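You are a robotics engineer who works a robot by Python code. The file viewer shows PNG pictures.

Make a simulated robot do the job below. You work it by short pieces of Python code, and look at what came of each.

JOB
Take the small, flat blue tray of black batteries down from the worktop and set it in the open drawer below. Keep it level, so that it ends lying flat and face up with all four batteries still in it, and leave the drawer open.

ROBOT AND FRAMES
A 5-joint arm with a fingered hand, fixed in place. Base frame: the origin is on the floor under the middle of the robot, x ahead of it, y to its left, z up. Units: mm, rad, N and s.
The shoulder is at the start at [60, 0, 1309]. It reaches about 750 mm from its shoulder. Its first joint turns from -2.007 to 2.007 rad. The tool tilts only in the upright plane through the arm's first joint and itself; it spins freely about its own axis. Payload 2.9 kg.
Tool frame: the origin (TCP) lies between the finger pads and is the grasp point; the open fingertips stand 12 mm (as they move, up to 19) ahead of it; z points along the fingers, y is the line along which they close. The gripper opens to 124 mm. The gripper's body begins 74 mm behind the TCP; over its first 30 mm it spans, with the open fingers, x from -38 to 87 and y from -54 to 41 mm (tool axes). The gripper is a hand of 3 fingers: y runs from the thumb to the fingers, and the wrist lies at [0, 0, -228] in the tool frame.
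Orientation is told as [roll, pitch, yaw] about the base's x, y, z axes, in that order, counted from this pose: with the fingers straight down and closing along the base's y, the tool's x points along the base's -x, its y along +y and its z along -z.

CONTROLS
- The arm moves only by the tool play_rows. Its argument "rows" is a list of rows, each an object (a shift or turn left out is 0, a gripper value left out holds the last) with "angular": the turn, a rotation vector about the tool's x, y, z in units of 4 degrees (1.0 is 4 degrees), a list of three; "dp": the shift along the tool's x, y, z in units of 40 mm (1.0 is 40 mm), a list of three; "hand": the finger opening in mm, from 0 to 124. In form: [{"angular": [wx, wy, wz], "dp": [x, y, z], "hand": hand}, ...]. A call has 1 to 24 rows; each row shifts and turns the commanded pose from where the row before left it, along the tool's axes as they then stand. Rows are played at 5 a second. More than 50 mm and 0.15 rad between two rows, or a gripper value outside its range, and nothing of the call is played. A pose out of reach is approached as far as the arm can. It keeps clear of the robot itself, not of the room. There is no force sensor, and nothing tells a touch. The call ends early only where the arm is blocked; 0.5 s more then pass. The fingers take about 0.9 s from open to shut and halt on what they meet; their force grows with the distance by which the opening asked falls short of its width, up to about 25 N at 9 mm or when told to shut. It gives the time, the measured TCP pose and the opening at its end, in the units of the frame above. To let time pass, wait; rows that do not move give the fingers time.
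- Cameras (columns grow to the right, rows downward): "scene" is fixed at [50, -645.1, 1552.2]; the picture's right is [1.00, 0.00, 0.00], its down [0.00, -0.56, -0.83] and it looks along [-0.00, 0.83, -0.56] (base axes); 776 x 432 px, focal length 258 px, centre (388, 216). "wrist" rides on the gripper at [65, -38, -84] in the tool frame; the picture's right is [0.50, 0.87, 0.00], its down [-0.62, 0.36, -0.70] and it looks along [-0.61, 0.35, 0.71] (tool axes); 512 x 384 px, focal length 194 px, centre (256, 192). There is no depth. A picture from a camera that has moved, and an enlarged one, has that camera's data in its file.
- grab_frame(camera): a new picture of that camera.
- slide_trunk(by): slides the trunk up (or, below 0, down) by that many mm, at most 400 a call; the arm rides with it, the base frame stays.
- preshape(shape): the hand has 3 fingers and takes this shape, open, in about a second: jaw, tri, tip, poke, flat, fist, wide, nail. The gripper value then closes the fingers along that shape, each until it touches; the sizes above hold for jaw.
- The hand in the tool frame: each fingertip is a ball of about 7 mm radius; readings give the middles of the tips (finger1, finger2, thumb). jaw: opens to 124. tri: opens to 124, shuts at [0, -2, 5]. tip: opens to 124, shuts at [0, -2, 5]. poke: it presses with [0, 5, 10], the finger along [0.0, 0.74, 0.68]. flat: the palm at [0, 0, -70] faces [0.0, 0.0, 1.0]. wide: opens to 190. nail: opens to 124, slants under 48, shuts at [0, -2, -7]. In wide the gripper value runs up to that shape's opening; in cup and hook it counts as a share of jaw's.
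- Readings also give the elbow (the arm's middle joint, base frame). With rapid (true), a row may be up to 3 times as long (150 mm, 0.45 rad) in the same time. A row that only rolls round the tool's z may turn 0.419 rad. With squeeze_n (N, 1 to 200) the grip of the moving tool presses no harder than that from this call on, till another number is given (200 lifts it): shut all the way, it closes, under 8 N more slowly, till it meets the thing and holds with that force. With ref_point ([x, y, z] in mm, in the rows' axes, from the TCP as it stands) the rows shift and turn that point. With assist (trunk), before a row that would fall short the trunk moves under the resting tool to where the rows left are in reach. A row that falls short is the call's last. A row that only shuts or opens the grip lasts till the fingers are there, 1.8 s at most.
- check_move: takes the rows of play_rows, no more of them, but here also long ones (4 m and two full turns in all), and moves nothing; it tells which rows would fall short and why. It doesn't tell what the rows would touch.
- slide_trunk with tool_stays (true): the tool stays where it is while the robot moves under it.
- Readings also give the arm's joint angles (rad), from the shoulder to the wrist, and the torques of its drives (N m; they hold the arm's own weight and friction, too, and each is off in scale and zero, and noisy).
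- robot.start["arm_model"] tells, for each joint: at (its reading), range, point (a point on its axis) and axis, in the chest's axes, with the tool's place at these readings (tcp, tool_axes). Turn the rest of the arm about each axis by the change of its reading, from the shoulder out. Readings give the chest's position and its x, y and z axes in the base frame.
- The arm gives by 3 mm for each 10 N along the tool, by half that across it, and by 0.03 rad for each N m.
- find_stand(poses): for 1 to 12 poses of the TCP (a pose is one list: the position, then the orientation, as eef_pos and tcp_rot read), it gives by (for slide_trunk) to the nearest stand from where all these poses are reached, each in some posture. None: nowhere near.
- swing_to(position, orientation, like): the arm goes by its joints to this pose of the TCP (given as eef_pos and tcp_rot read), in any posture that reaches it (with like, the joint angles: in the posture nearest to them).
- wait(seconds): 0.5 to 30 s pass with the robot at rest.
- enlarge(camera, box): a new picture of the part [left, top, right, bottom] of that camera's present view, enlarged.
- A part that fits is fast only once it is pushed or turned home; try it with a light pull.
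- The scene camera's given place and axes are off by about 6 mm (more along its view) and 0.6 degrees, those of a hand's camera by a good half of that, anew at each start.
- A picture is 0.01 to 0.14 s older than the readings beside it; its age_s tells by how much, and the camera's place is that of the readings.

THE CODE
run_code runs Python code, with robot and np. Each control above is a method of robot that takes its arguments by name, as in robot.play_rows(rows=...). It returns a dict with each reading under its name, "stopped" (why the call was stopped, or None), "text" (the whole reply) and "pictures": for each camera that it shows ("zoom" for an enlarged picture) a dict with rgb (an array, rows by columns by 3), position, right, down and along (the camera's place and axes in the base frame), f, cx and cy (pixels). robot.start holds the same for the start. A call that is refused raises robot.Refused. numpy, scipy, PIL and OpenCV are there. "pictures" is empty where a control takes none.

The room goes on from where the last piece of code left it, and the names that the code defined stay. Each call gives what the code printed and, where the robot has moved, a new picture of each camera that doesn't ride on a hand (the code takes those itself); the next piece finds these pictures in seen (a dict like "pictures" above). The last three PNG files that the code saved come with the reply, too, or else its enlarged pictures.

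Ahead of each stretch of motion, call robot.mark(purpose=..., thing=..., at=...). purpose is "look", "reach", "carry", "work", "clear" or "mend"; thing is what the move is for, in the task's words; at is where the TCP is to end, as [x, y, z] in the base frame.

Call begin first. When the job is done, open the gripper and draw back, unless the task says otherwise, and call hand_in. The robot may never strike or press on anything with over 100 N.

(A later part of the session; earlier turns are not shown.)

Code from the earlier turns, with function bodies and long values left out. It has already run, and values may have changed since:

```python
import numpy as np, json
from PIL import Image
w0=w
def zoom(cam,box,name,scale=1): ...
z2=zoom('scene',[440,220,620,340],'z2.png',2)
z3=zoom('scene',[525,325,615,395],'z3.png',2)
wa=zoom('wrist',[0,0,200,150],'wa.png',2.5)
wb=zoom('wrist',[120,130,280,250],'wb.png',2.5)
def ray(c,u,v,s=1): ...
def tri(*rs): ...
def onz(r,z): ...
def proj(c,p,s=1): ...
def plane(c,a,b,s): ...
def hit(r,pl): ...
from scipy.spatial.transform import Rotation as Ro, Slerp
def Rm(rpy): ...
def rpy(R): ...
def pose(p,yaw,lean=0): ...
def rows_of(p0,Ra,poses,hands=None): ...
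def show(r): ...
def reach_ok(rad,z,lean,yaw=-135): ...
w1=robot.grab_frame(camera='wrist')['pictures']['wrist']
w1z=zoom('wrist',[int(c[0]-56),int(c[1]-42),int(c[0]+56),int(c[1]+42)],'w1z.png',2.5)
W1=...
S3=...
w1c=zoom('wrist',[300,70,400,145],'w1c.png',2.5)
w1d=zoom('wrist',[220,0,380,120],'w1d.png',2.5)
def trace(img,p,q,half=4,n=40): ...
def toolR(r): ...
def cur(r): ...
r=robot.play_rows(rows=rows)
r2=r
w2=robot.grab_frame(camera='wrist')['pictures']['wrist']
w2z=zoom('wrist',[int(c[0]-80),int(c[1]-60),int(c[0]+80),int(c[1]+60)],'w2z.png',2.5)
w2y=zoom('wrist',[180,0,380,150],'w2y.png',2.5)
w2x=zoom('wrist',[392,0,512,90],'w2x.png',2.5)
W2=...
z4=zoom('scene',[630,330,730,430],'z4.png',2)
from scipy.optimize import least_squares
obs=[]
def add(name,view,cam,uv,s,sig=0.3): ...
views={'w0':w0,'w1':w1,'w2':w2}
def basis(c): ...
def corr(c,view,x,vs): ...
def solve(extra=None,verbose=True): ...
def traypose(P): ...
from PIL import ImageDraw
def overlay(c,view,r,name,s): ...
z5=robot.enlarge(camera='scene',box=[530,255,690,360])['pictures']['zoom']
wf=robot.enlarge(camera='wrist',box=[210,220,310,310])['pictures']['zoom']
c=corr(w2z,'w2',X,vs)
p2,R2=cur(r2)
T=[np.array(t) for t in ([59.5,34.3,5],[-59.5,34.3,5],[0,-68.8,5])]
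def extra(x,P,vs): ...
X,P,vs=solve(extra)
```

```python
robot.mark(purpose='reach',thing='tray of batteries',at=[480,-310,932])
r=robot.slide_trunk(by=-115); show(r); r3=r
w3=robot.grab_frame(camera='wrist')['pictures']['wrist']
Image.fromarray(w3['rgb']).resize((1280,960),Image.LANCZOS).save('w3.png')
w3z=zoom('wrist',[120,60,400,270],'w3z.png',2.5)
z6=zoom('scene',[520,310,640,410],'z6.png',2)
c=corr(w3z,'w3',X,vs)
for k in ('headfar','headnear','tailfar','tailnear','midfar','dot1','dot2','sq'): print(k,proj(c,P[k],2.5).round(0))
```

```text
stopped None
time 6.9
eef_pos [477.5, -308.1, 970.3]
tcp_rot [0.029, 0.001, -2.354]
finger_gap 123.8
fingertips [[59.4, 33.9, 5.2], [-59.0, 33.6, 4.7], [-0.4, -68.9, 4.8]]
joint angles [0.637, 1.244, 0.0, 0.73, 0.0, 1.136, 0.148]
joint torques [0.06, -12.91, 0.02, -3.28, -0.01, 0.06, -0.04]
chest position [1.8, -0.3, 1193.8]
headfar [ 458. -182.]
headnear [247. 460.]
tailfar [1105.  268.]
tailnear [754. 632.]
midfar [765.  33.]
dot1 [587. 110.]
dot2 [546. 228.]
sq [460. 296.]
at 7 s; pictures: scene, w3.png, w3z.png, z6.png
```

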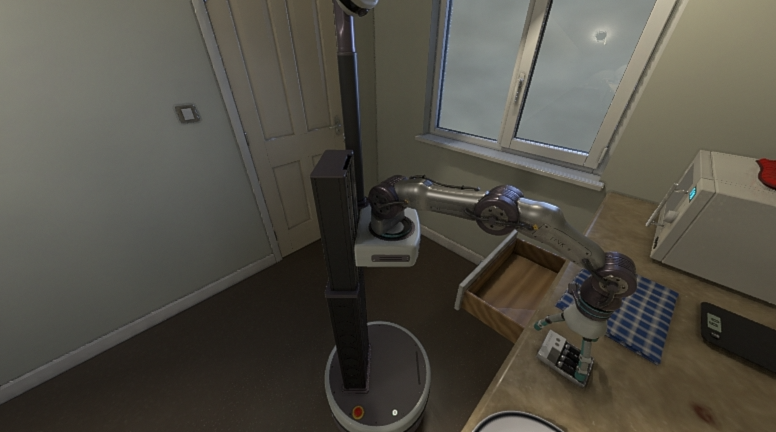

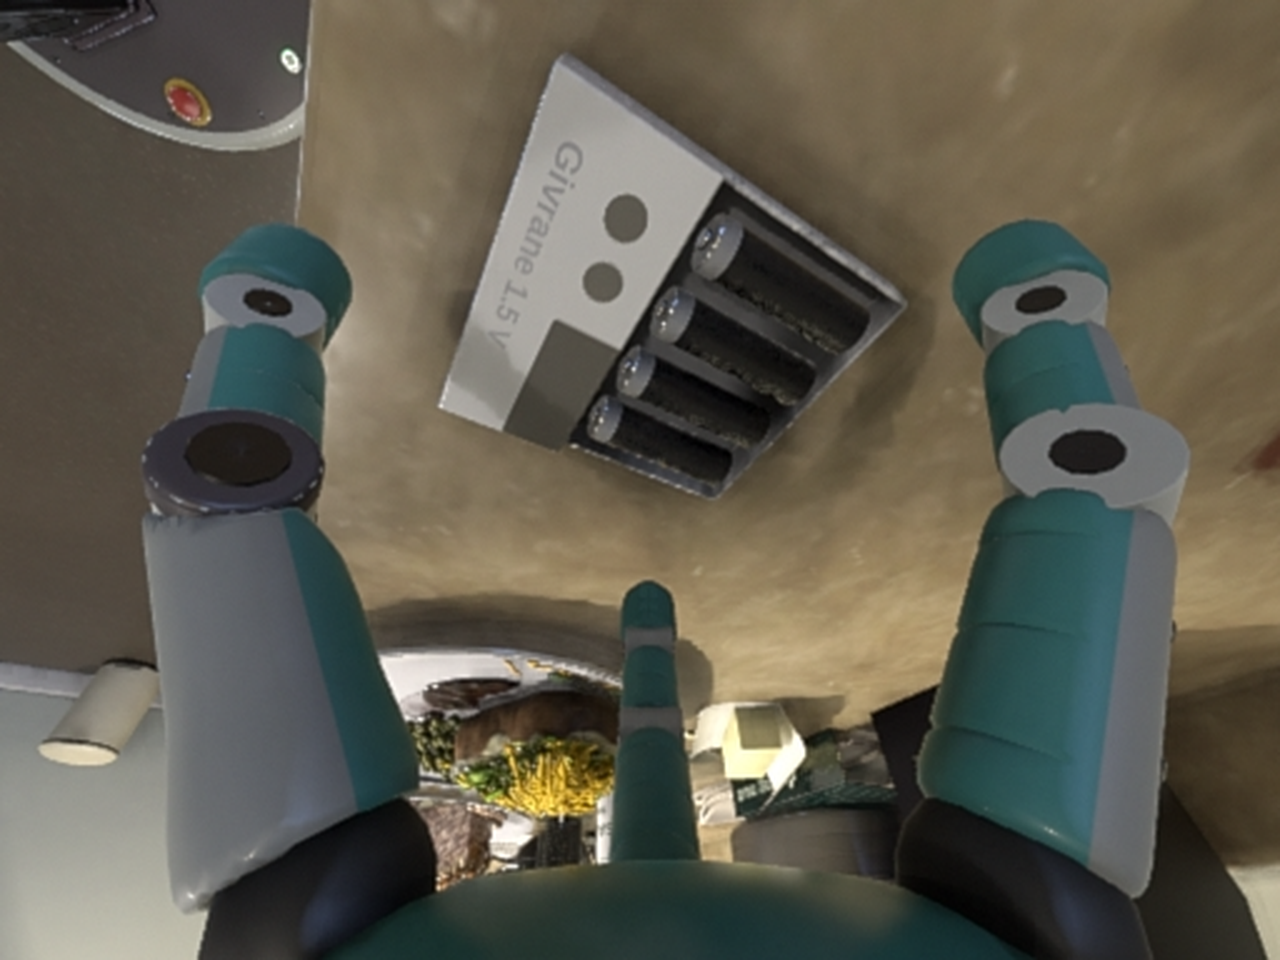

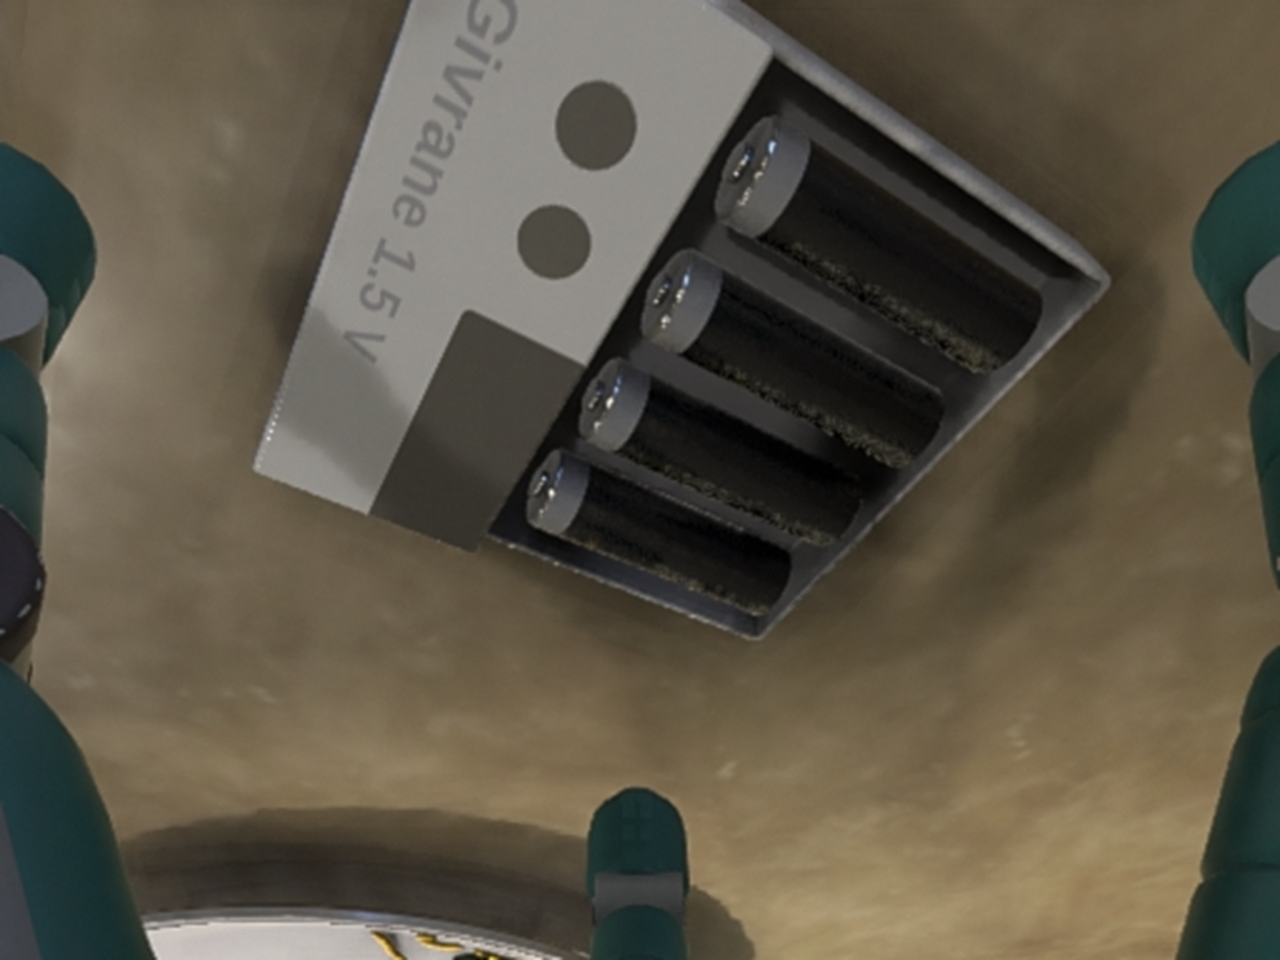

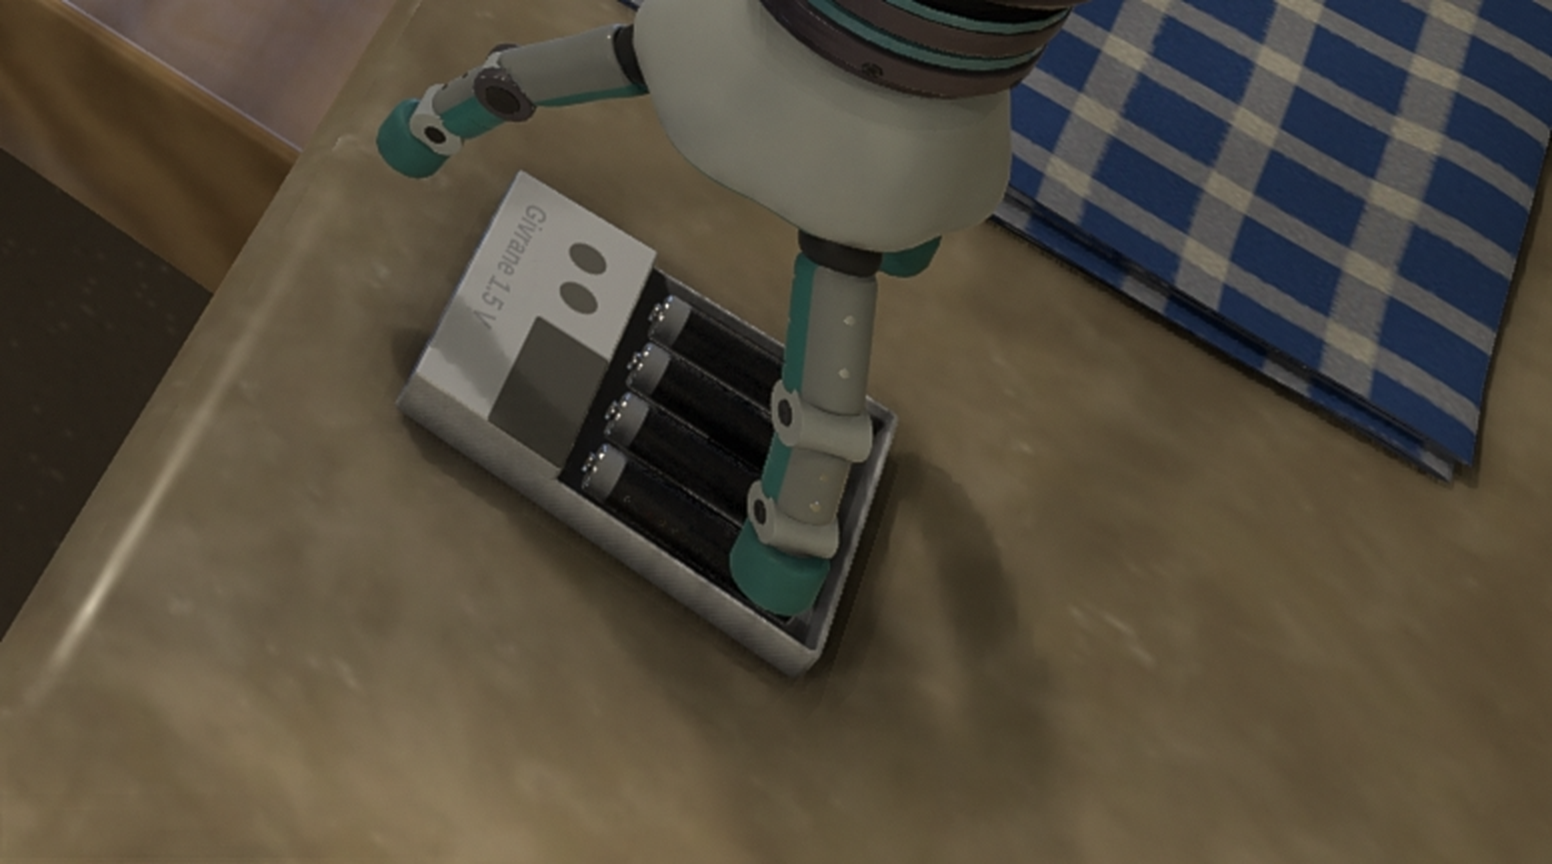

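```python
views['w3']=w3
W3={'headnear':(253,468),'tailfar':(1111,280),'tailnear':(760,641),'midfar':(773,47),'dot1':(596,125),'dot2':(554,241),'sq':(467,309)}
for k,v in W3.items(): add(k,'w3',w3z,v,2.5)
add('headfar','w3',w3,(558,58),2.5,0.6); add('spot2','w3',w3z,(224,131),2.5,1.0); add('spot','w3',w3,(1009,75),2.5,1.0)
X,P,vs=solve(extra); tc=traypose(P)
p3,R3=cur(r3)
c=corr(w3z,'w3',X,vs)
G=np.array([tc[0]+0.7,tc[1]-0.7,P['spot'][2]+18.3]); print(G)
path=[pose(p3+(G-p3)*np.array([txy,txy,tz]),-135,1.5-0.9*txy) for txy,tz in ((.5,.25),(.9,.5),(1,.72),(1,.89),(1,1))]
print(robot.check_move(rows=rows_of(p3,R3,path))['text'])
```

```text
cost 16.18876744875943 n 82
[[ 0.9  0.5  1.   9.2  3.1  0.5]
 [-3.8  1.9  7.8  1.   0.9  6.6]
 [ 0.  -0.2 -0.1  0.8 -0.2  0.6]
 [ 0.2 -0.1  0.2 -0.  -0.   1.1]
 [ 0.2  1.2 -0.2 -0.6  0.6  0.5]
 [-0.6 -0.7  0.1  0.5 -0.1 -1.3]]
cloth1 [ 541.1 -156.3  915.2] [1.2 1.1 2. ]
cloth1t [ 554.5 -150.7  919. ] [1.6 1.3 2.4]
cloth2 [ 695.9 -327.3  915.5] [1.8 1.5 2. ]
cloth2t [ 701.8 -324.7  919.3] [1.9 1.5 2.1]
dot1 [ 480.8 -273.4  933.2] [0.8 1.  1.6]
dot2 [ 471.6 -285.3  933.2] [0.8 1.  1.6]
ffi [632.1 279.3 868.6] [6.  4.1 6.1]
ffo [624.9 292.  864.8] [6.2 4.3 6.3]
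headfar [ 476.4 -244.9  933.1] [0.8 0.9 1.6]
headfar_b [ 476.9 -245.4  914.6] [0.9 1.  1.9]
headnear [ 414.8 -306.4  933. ] [0.8 1.  1.6]
headnear_b [ 414.9 -306.9  914.5] [0.9 1.1 1.8]
midfar [ 502.5 -271.2  933.1] [0.8 1.  1.7]
spot [ 567.3 -274.1  914.4] [1.2 1.2 1.8]
spot2 [ 429.6 -266.3  914.3] [1.  1.1 1.8]
sq [ 457.3 -290.8  933.2] [0.8 1.  1.6]
tailfar [ 545.9 -315.   927.8] [1.  1.2 1.7]
tailnear [ 485.1 -376.1  927.9] [0.9 1.2 1.7]
[]
centre [ 480.5 -310.6  930.4] L 98.9 -45.0 W 86.6 45.1
[ 481.2455337  -311.32596538  932.68023148]
every row is in reach
fingertips at the last pose, as now bent (base frame): [[546.0, -293.0, 927.0], [462.0, -377.0, 927.0], [431.0, -262.0, 926.0]]
at 7 s; pictures: scene
```

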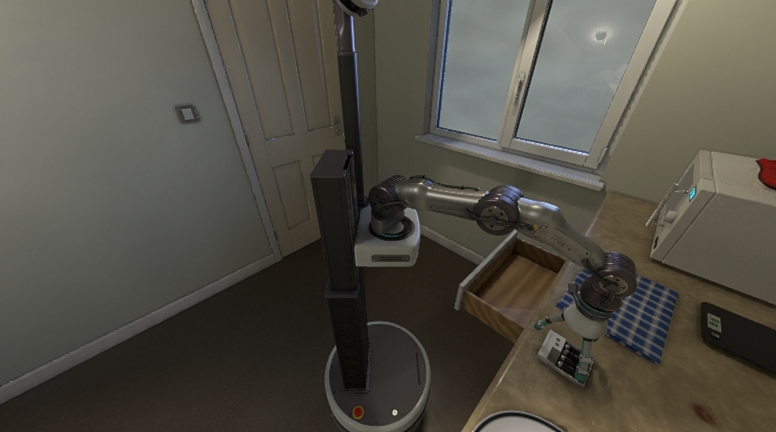

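```python
G=G+np.array([0.6,-0.2,0.3])
path=[pose(p3+(G-p3)*np.array([txy,txy,tz]),-135,1.5-0.9*txy) for txy,tz in ((.5,.25),(.9,.5),(1,.72),(1,.89),(1,1))]
r=robot.play_rows(rows=rows_of(p3,R3,path,[None,None,None,None,None])); show(r); r4=r
w4=robot.grab_frame(camera='wrist')['pictures']['wrist']
Image.fromarray(w4['rgb']).resize((1280,960),Image.LANCZOS).save('w4.png')
z7=zoom('scene',[520,310,640,410],'z7.png',2)
c=corr(w4,'w4',X,vs)
for k in ('headfar','headnear','tailfar','tailnear','midfar','dot1','dot2','sq'): print(k,proj(c,P[k],2.5).round(0))
print(robot.check_move(rows=[{'dp':[0,0,0]}])['text'])
```

```text
stopped None
time 8.1
eef_pos [479.5, -311.0, 931.4]
tcp_rot [0.013, 0.001, -2.357]
finger_gap 123.8
fingertips [[59.4, 33.9, 5.2], [-59.0, 33.6, 4.7], [-0.4, -68.9, 4.8]]
joint angles [0.637, 1.415, 0.0, 0.508, 0.0, 1.206, 0.148]
joint torques [-0.45, -13.87, 0.06, -2.76, -0.01, -0.08, 0.0]
chest position [2.0, -0.4, 1193.8]
headfar [496.  67.]
headnear [376. 496.]
tailfar [974. 382.]
tailnear [721. 589.]
midfar [738. 229.]
dot1 [604. 282.]
dot2 [576. 359.]
sq [516. 401.]
every row is in reach
fingertips at the last pose, as now bent (base frame): [[546.0, -294.0, 928.0], [463.0, -377.0, 927.0], [432.0, -263.0, 926.0]]
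at 8 s; pictures: scene, w4.png, z7.png
```

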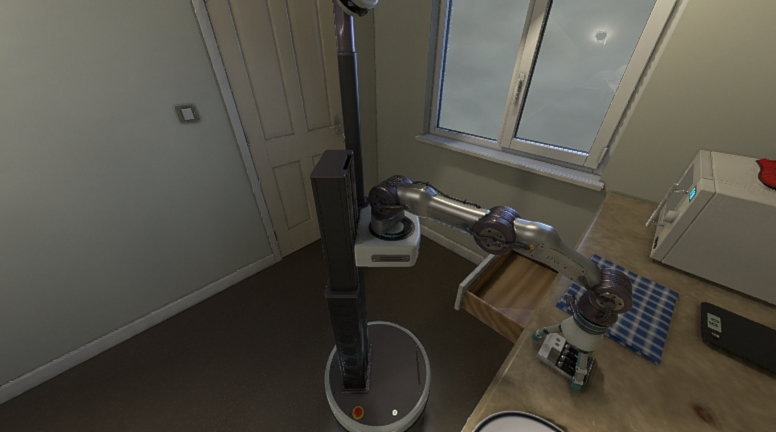

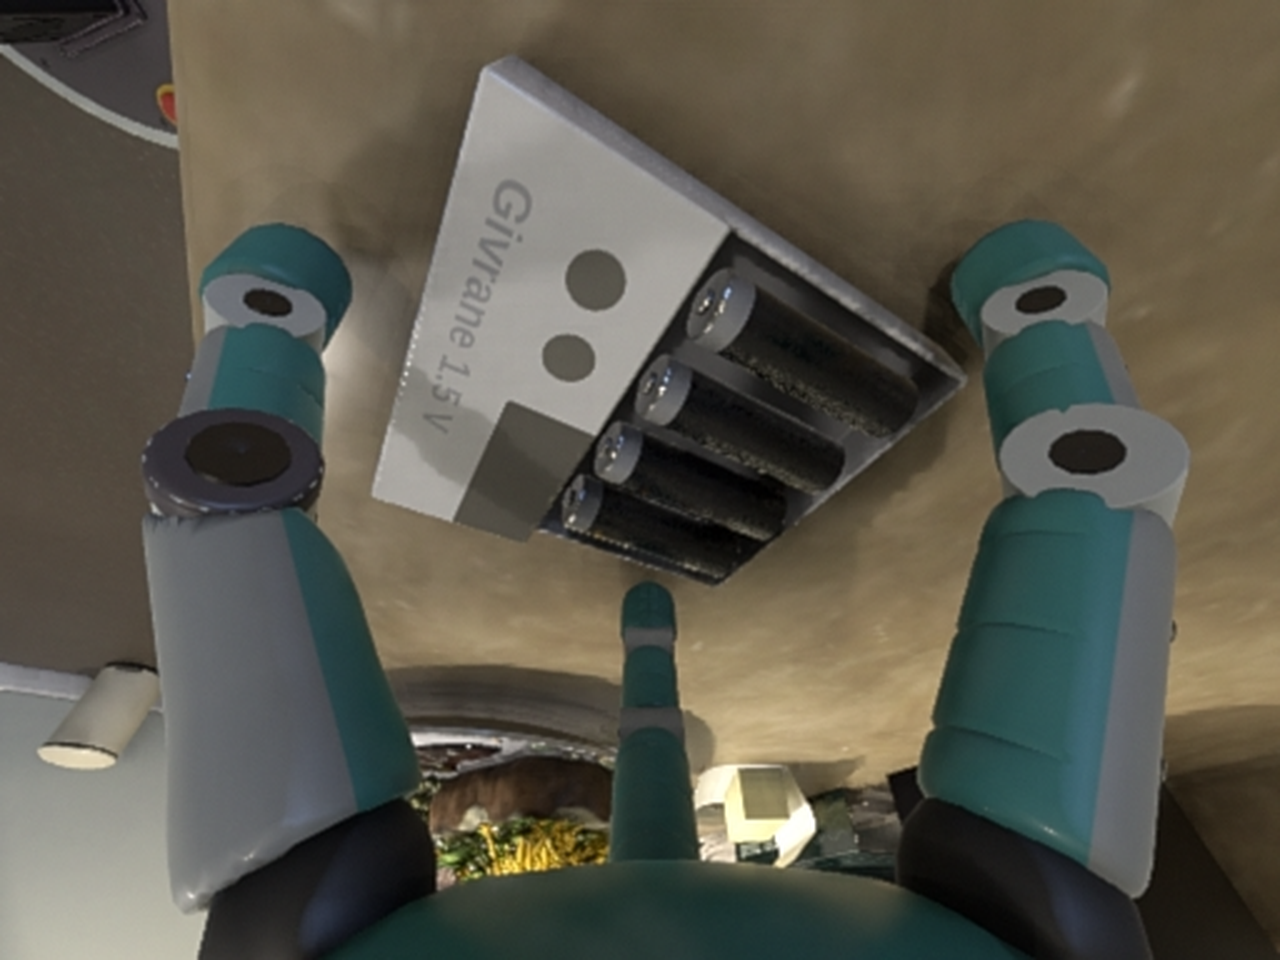

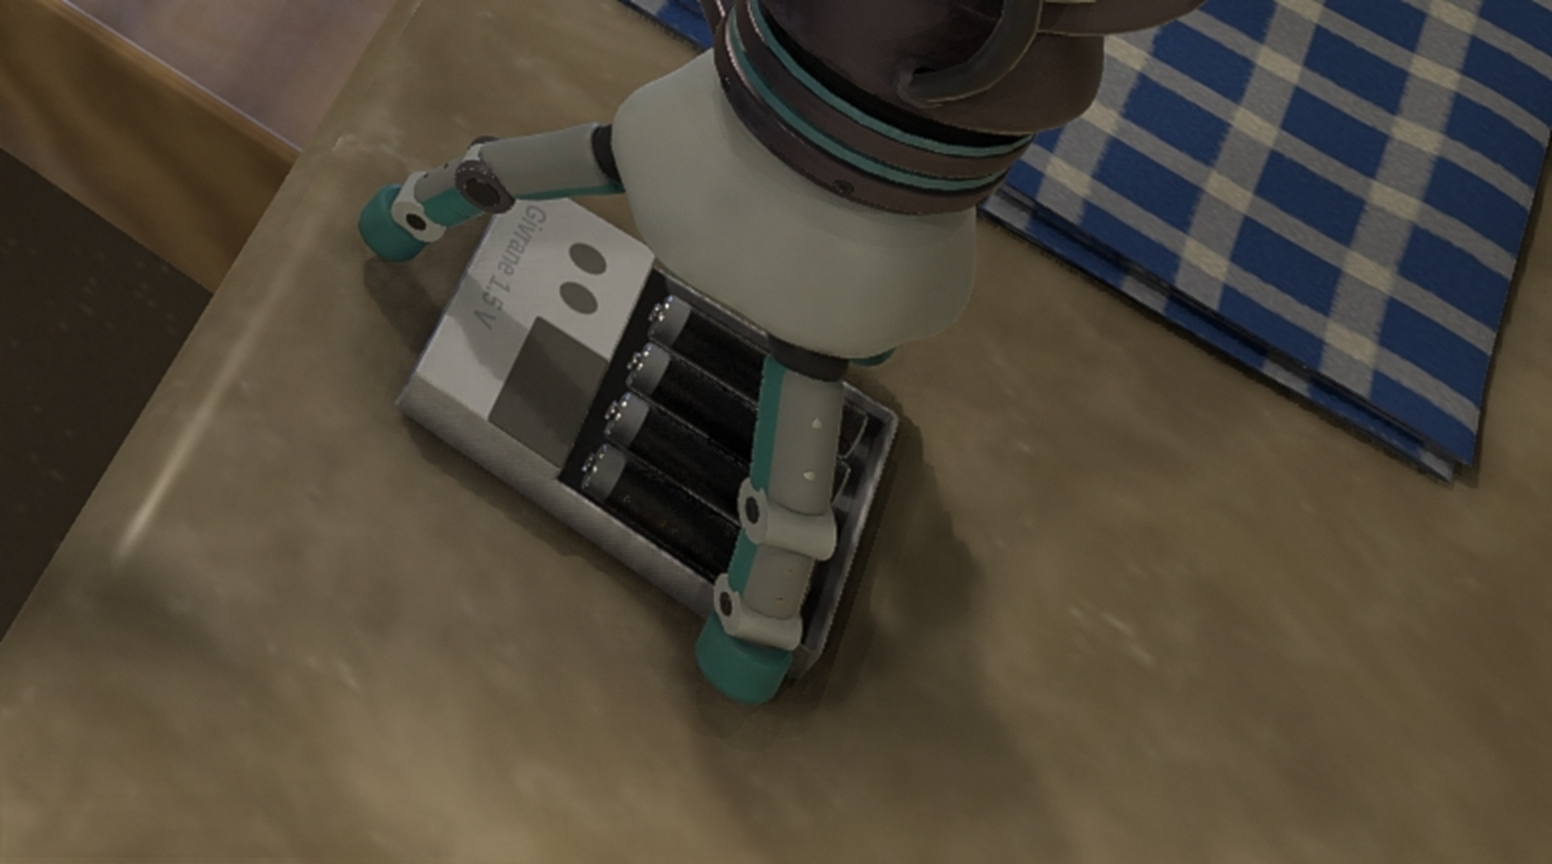

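```python
r=robot.play_rows(rows=[{'hand':110},{'hand':99},{'hand':88}],squeeze_n=15); show(r); r5=r
w5=robot.grab_frame(camera='wrist')['pictures']['wrist']
Image.fromarray(w5['rgb']).resize((1280,960),Image.LANCZOS).save('w5.png')
z8=zoom('scene',[520,310,640,410],'z8.png',2)
```

```text
stopped None
time 9.9
eef_pos [479.6, -311.1, 931.6]
tcp_rot [0.014, 0.002, -2.356]
finger_gap 102.5
fingertips [[48.0, 27.9, 7.0], [-47.7, 28.4, 6.4], [-0.2, -52.3, 5.5]]
joint angles [0.637, 1.414, 0.0, 0.51, 0.0, 1.204, 0.148]
joint torques [-0.22, -13.68, -0.16, -3.23, 0.03, -0.08, -0.01]
chest position [2.0, -0.4, 1193.8]
at 10 s; pictures: scene, w5.png, z8.png
```

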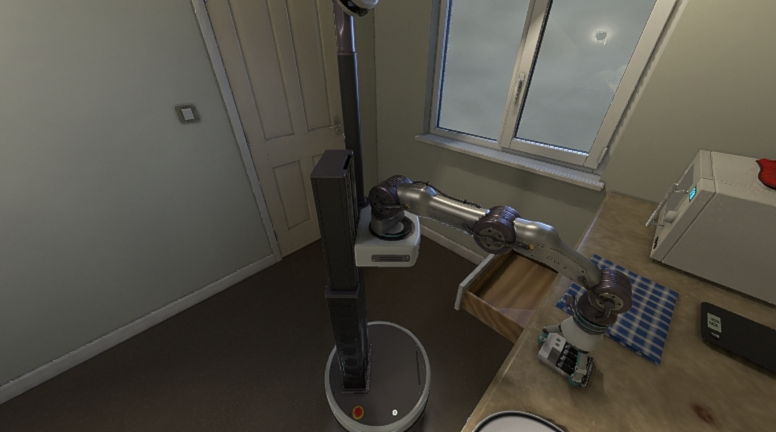

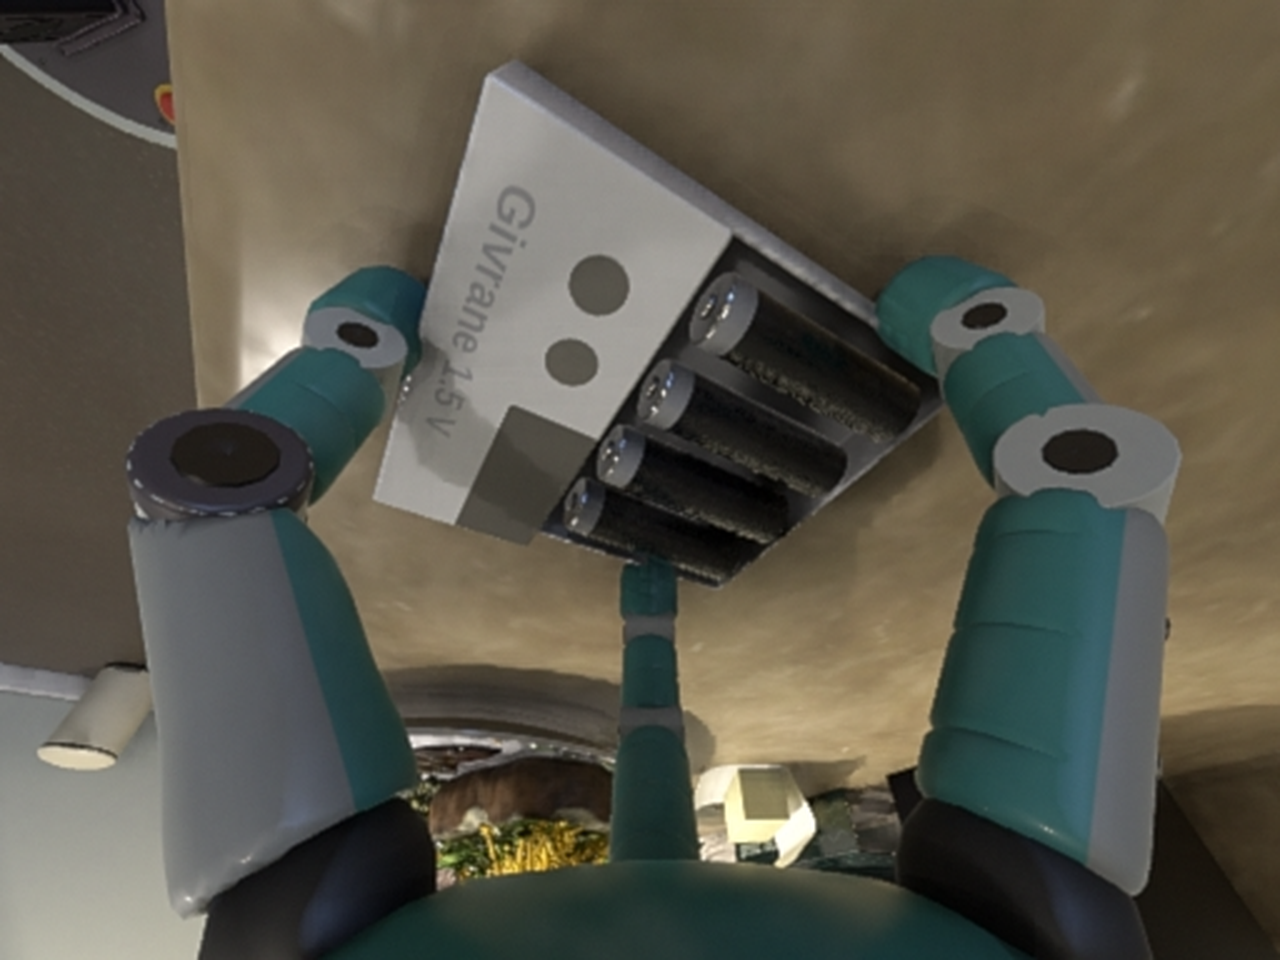

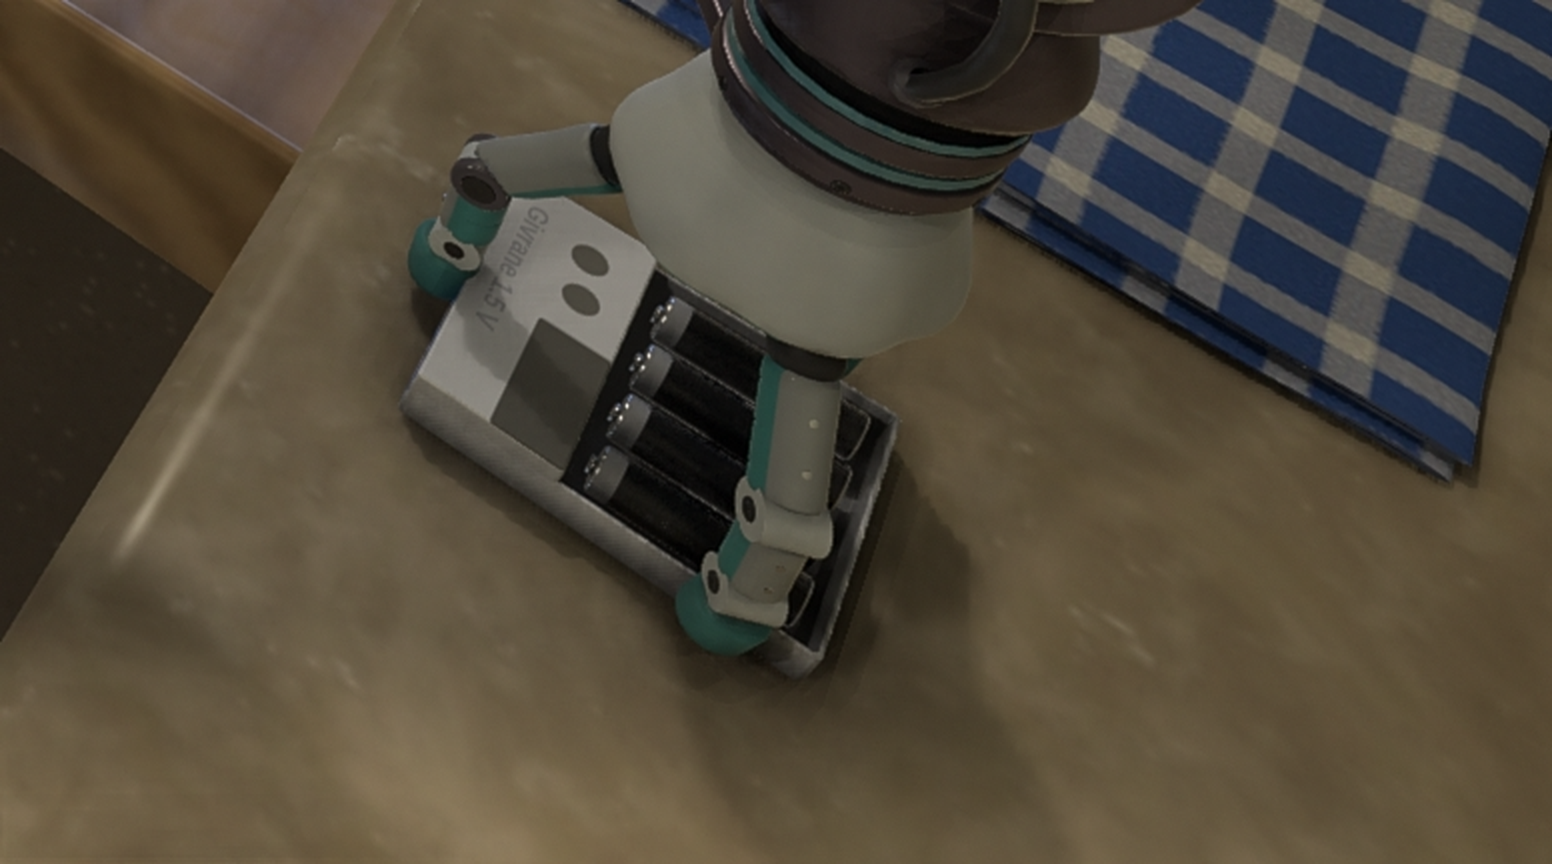

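```python
robot.mark(purpose='carry',thing='tray of batteries',at=[503,-8,770])
p5,R5=cur(r5)
path=[(p5+np.array([-0.707*h,0.707*h,dz]),R5) for h,dz in ((0,4),(0.5,12),(2,23),(5,34),(8,40))]
r=robot.play_rows(rows=rows_of(p5,R5,path)); show(r); r6=r
w6=robot.grab_frame(camera='wrist')['pictures']['wrist']
Image.fromarray(w6['rgb']).resize((1280,960),Image.LANCZOS).save('w6.png')
z9=zoom('scene',[520,300,640,400],'z9.png',2)
```

```text
stopped None
time 11.4
eef_pos [475.7, -305.0, 971.9]
tcp_rot [0.014, 0.002, -2.356]
finger_gap 102.4
fingertips [[48.0, 27.9, 7.0], [-47.7, 28.4, 6.4], [-0.2, -52.3, 5.5]]
joint angles [0.634, 1.253, 0.0, 0.7, 0.0, 1.175, 0.152]
joint torques [-0.31, -13.26, 0.03, -3.43, -0.01, 0.08, 0.0]
chest position [2.0, -0.4, 1193.8]
at 11 s; pictures: scene, w6.png, z9.png
```

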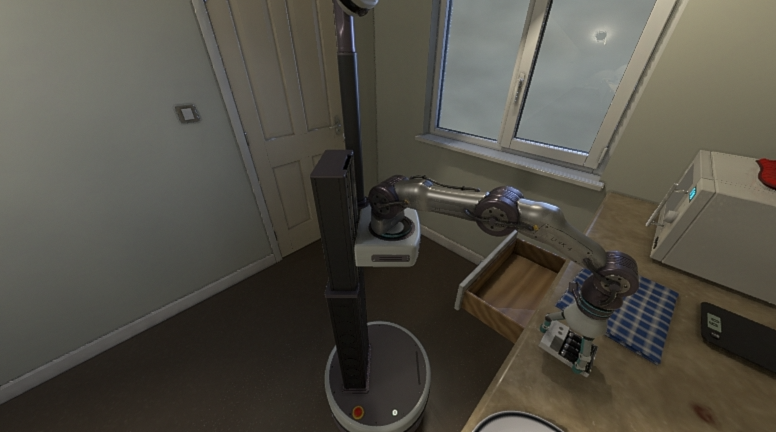

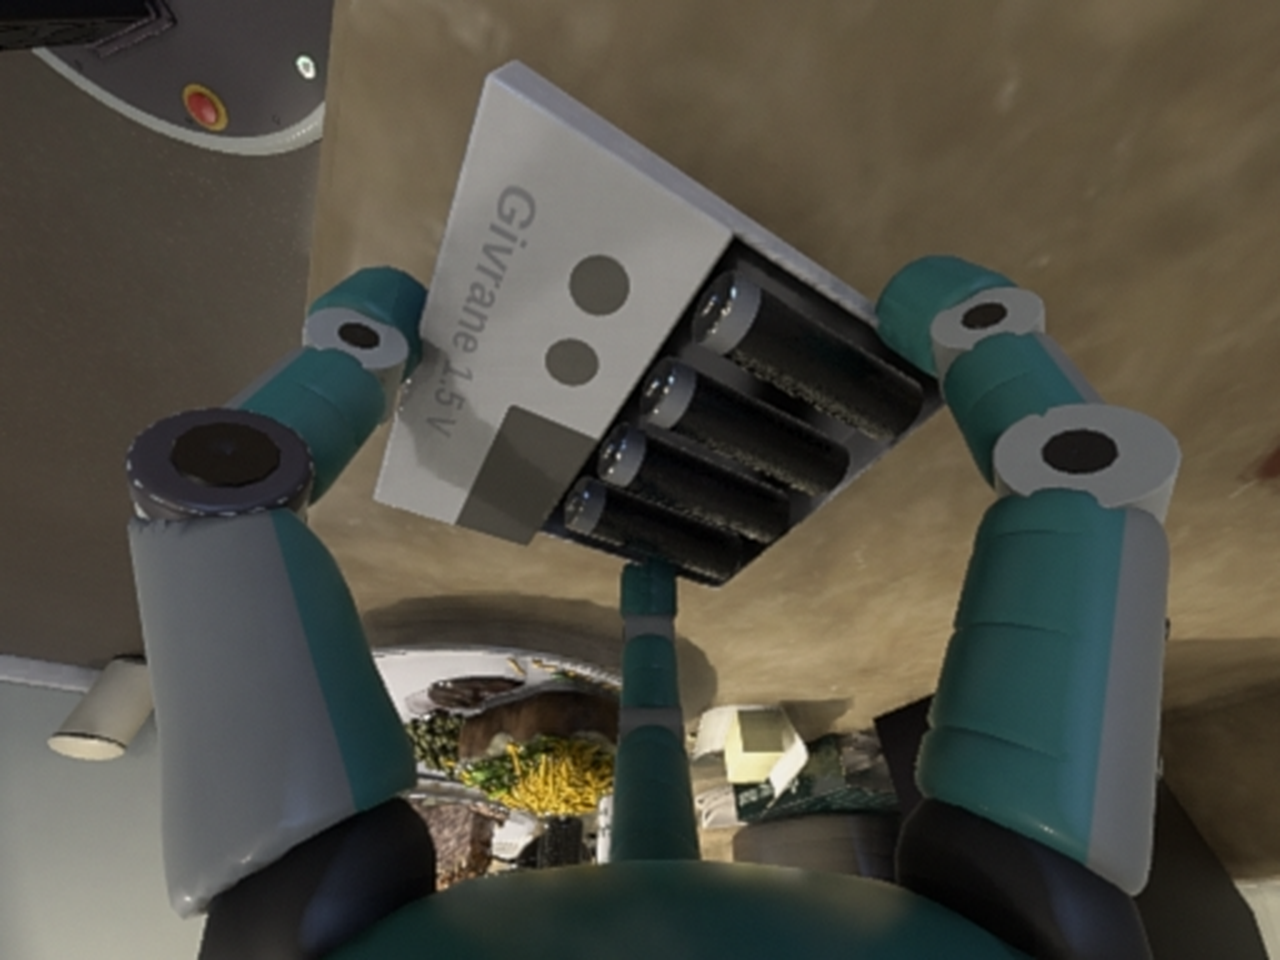

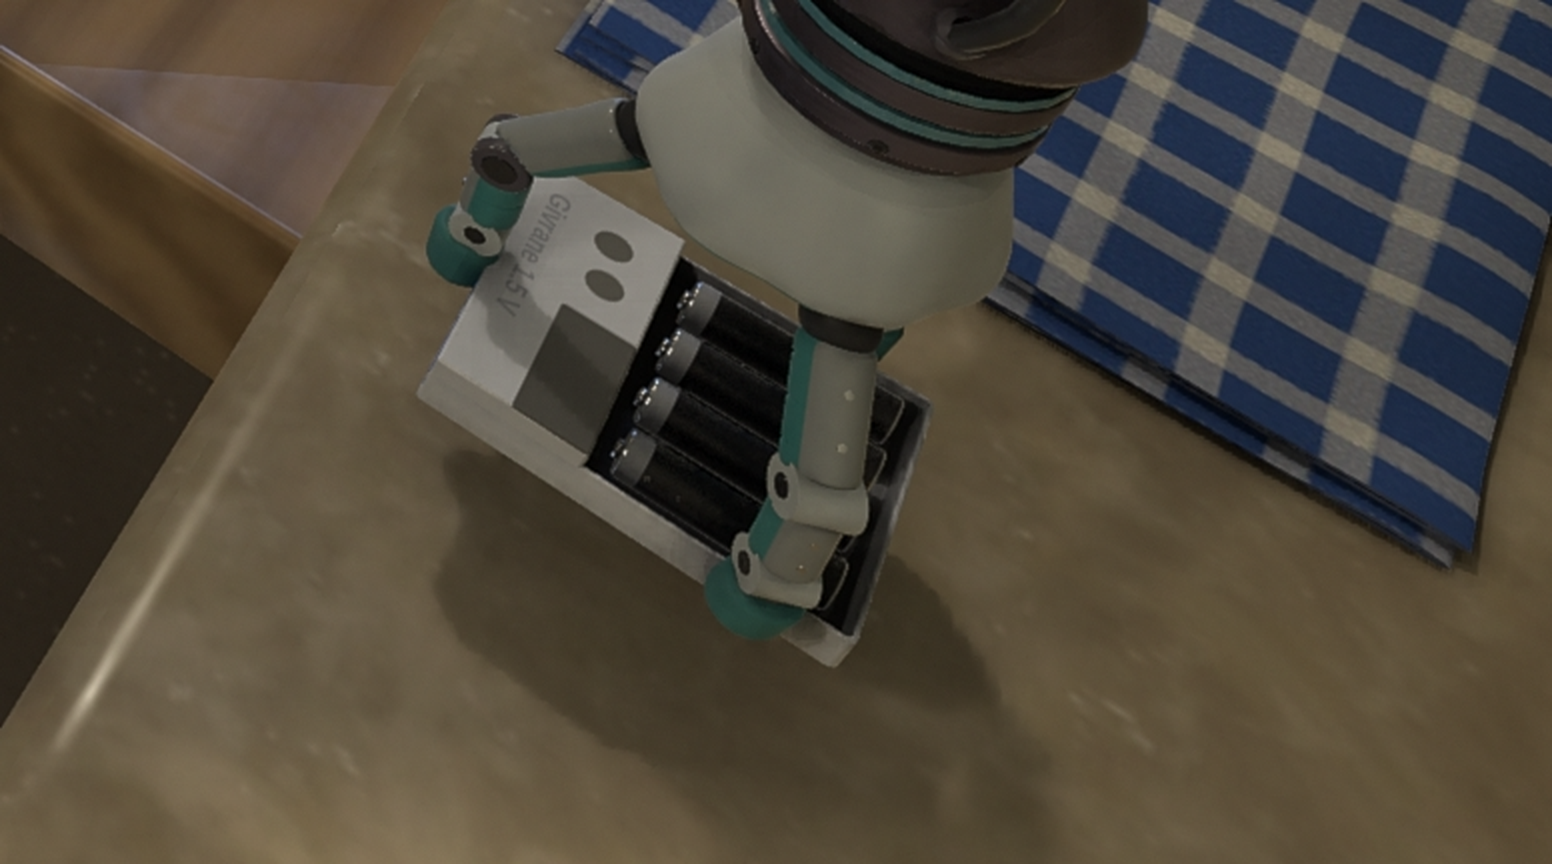

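```python
def ab(p): p=np.array(p); return np.array([(p[0]+p[1])/2**.5,(p[0]-p[1])/2**.5,p[2]]).round(1)
def xy(a,b,z): return np.array([(a+b)/2**.5,(a-b)/2**.5,z])
cz2=corr(z2,'s',X,vs);cwa=corr(wa,'w0',X,vs);cwb=corr(wb,'w0',X,vs);cw1d=corr(w1d,'w1',X,vs);cw1=corr(w1,'w1',X,vs);cw6=corr(w6,'w6',X,vs); cw0=corr(w0,'w0',X,vs)
pl=plane(cwb,(245,555),(835,430),2.5); print('far floor edge',ab(hit(ray(cz2,660,235,2),pl)),ab(hit(ray(cz2,975,387,2),pl)))
pl=plane(cwb,(360,678),(908,572),2.5); print('far top edge',ab(hit(ray(cz2,683,126,2),pl)),ab(hit(ray(cz2,1040,283,2),pl)))
pl=plane(cwa,(80,362),(840,32),2.5); print('near top edge',ab(hit(ray(cz2,322,517,2),pl)),ab(hit(ray(cz2,730,785,2),pl)))
pl=plane(cw1d,(328,0),(508,718),2.5); print('near top inner edge',ab(hit(ray(cz2,328,510,2),pl)),ab(hit(ray(cz2,738,775,2),pl)))
pl=plane(cwa,(835,10),(1275,870),2.5); print('front inner top edge',ab(hit(ray(cz2,300,480,2),pl)),ab(hit(ray(cz2,693,76,2),pl)))
print('worktop edge',[ab(onz(ray(cw6,*u,2.5),z)) for u in ((334,5),(310,270)) for z in (914,900)],[ab(onz(ray(cw1d,*u,2.5),z)) for u in ((5,917),(1275,420)) for z in (890,875)])
for z in (730,740,750,760,770):
    print(z,'far corner',ab(onz(ray(cz2,660,235,2),z)),'far edge',ab(onz(ray(cz2,975,387,2),z)),'w0 far',ab(onz(ray(cwb,245,555,2.5),z)),ab(onz(ray(cwb,835,430,2.5),z)),'near w0',ab(onz(ray(cwa,150,430,2.5),z)),ab(onz(ray(cwa,885,122,2.5),z)),'front',ab(onz(ray(cz2,380,540,2),z)))
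for z in (830,840,850): print(z,ab(onz(ray(cz2,683,131,2),z)),ab(onz(ray(cz2,1040,288,2),z)),ab(onz(ray(cz2,330,510,2),z)))
print('front panel bottom', [ab(onz(ray(cz2,252,648,2),z)) for z in (710,720,730,740)], ab(onz(ray(cz2,280,475,2),866)), 'side bottom',[ab(onz(ray(cz2,285,625,2),z)) for z in (730,740,750,760)])
```

```text
far floor edge [614.1 268.8 767.5] [615.7 451.1 765.1]
far top edge [625.2 258.  842.6] [625.8 455.5 842. ]
near top edge [197.6 260.7 842.9] [197.1 454.7 838.8]
near top inner edge [206.4 259.4 839.6] [206.1 455.1 836.8]
front inner top edge [188.9 249.5 866.9] [635.4 251.7 872.4]
worktop edge [array([148.7, 464.2, 914. ]), array([145.6, 459. , 900. ]), array([ 89.1, 464.4, 914. ]), array([ 79.8, 459.3, 900. ])] [array([106.3, 454.2, 890. ]), array([101.7, 459.2, 875. ]), array([327.2, 454.2, 890. ]), array([333.9, 459.2, 875. ])]
730 far corner [663.5 258.1 730. ] far edge [661.9 449.3 730. ] w0 far [643.8 605.6 730. ] [644.4 312.3 730. ] near w0 [205.3 607.9 730. ] [204.7 312.2 730. ] front [304.6 254.7 730. ]
740 far corner [650.3 261.  740. ] far edge [648.6 449.8 740. ] w0 far [635.7 595.2 740. ] [636.3 307.9 740. ] near w0 [206.  597.4 740. ] [205.4 307.8 740. ] front [295.8 257.6 740. ]
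750 far corner [637.2 263.8 750. ] far edge [635.5 450.3 750. ] w0 far [627.6 584.9 750. ] [628.2 303.3 750. ] near w0 [206.7 587.1 750. ] [206.2 303.3 750. ] front [286.9 260.5 750. ]
760 far corner [624.  266.6 760. ] far edge [622.3 450.8 760. ] w0 far [619.5 574.5 760. ] [620.1 298.9 760. ] near w0 [207.5 576.7 760. ] [206.9 298.8 760. ] front [278.1 263.4 760. ]
770 far corner [610.8 269.5 770. ] far edge [609.2 451.3 770. ] w0 far [611.4 564.2 770. ] [612.  294.5 770. ] near w0 [208.2 566.3 770. ] [207.6 294.4 770. ] front [269.3 266.3 770. ]
830 [638.9 255.9 830. ] [638.9 456.2 830. ] [215.5 257.  830. ]
840 [624.2 259.2 840. ] [624.2 456.6 840. ] [206.8 260.2 840. ]
850 [609.5 262.4 850. ] [609.5 457.1 850. ] [197.8 263.5 850. ]
front panel bottom [array([209.6, 237.2, 710. ]), array([202. , 240.2, 720. ]), array([194.6, 243.2, 730. ]), array([187.1, 246.2, 740. ])] [185.7 240.8 866. ] side bottom [array([219.1, 247.6, 730. ]), array([211.3, 250.6, 740. ]), array([203.5, 253.6, 750. ]), array([195.7, 256.5, 760. ])]
at 11 s; pictures: none, as the robot has not moved
```

```python
from scipy.interpolate import PchipInterpolator
p6,R6=cur(r6)
robot.mark(purpose='carry',thing='tray of batteries',at=xy(370,370,779).round(0).tolist())
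K=np.array([ab(p6),[175,495,980],[260,425,980],[335,382,965],[364,371,925],[370,370,870],[370,370,815]],float)
s=np.r_[0,np.cumsum(np.linalg.norm(np.diff(K,axis=0),axis=1))]
f=PchipInterpolator(s,K)
v=np.array([.3,.6,.85]+[1]*13+[.85,.7,.5,.3]); ss=np.cumsum(v)/v.sum()*s[-1]
path=[pose(xy(*f(t)),-135,0.6) for t in ss]
for t in ss: print(f(t).round(0),end=' ')
rows=rows_of(p6,R6,path)
chk=robot.check_move(rows=rows)['text']; print(chk)
if chk.startswith('every row'):
    r=robot.play_rows(rows=rows); show(r); r7=r
    w7=robot.grab_frame(camera='wrist')['pictures']['wrist']
    Image.fromarray(w7['rgb']).resize((1280,960),Image.LANCZOS).save('w7.png')
    z10=zoom('scene',[440,220,620,340],'z10.png',2)
```

```text
[126. 546. 973.] [136. 535. 975.] [151. 519. 978.] [169. 501. 980.] [187. 484. 980.] [207. 466. 980.] [226. 450. 980.] [247. 434. 980.] [268. 420. 980.] [291. 405. 977.] [314. 392. 972.] [334. 382. 965.] [352. 375. 950.] [364. 371. 926.] [368. 370. 902.] [370. 370. 875.] [370. 370. 853.] [370. 370. 836.] [370. 370. 823.] [370. 370. 815.] every row is in reach
fingertips at the last pose, as now bent (base frame): [[576.0, 14.0, 810.0], [508.0, -54.0, 809.0], [484.0, 37.0, 810.0]]
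stopped None
time 16.6
eef_pos [520.9, -0.5, 815.9]
tcp_rot [0.005, 0.002, -2.355]
finger_gap 100.9
fingertips [[47.6, 27.8, 6.8], [-48.1, 28.4, 6.3], [-0.2, -53.1, 6.9]]
joint angles [0.003, 1.424, 0.0, 1.066, 0.0, 0.642, 0.782]
joint torques [-0.21, -13.2, -0.05, -2.12, -0.01, -0.03, -0.03]
chest position [1.9, 0.1, 1194.7]
at 17 s; pictures: scene, w7.png, z10.png
```

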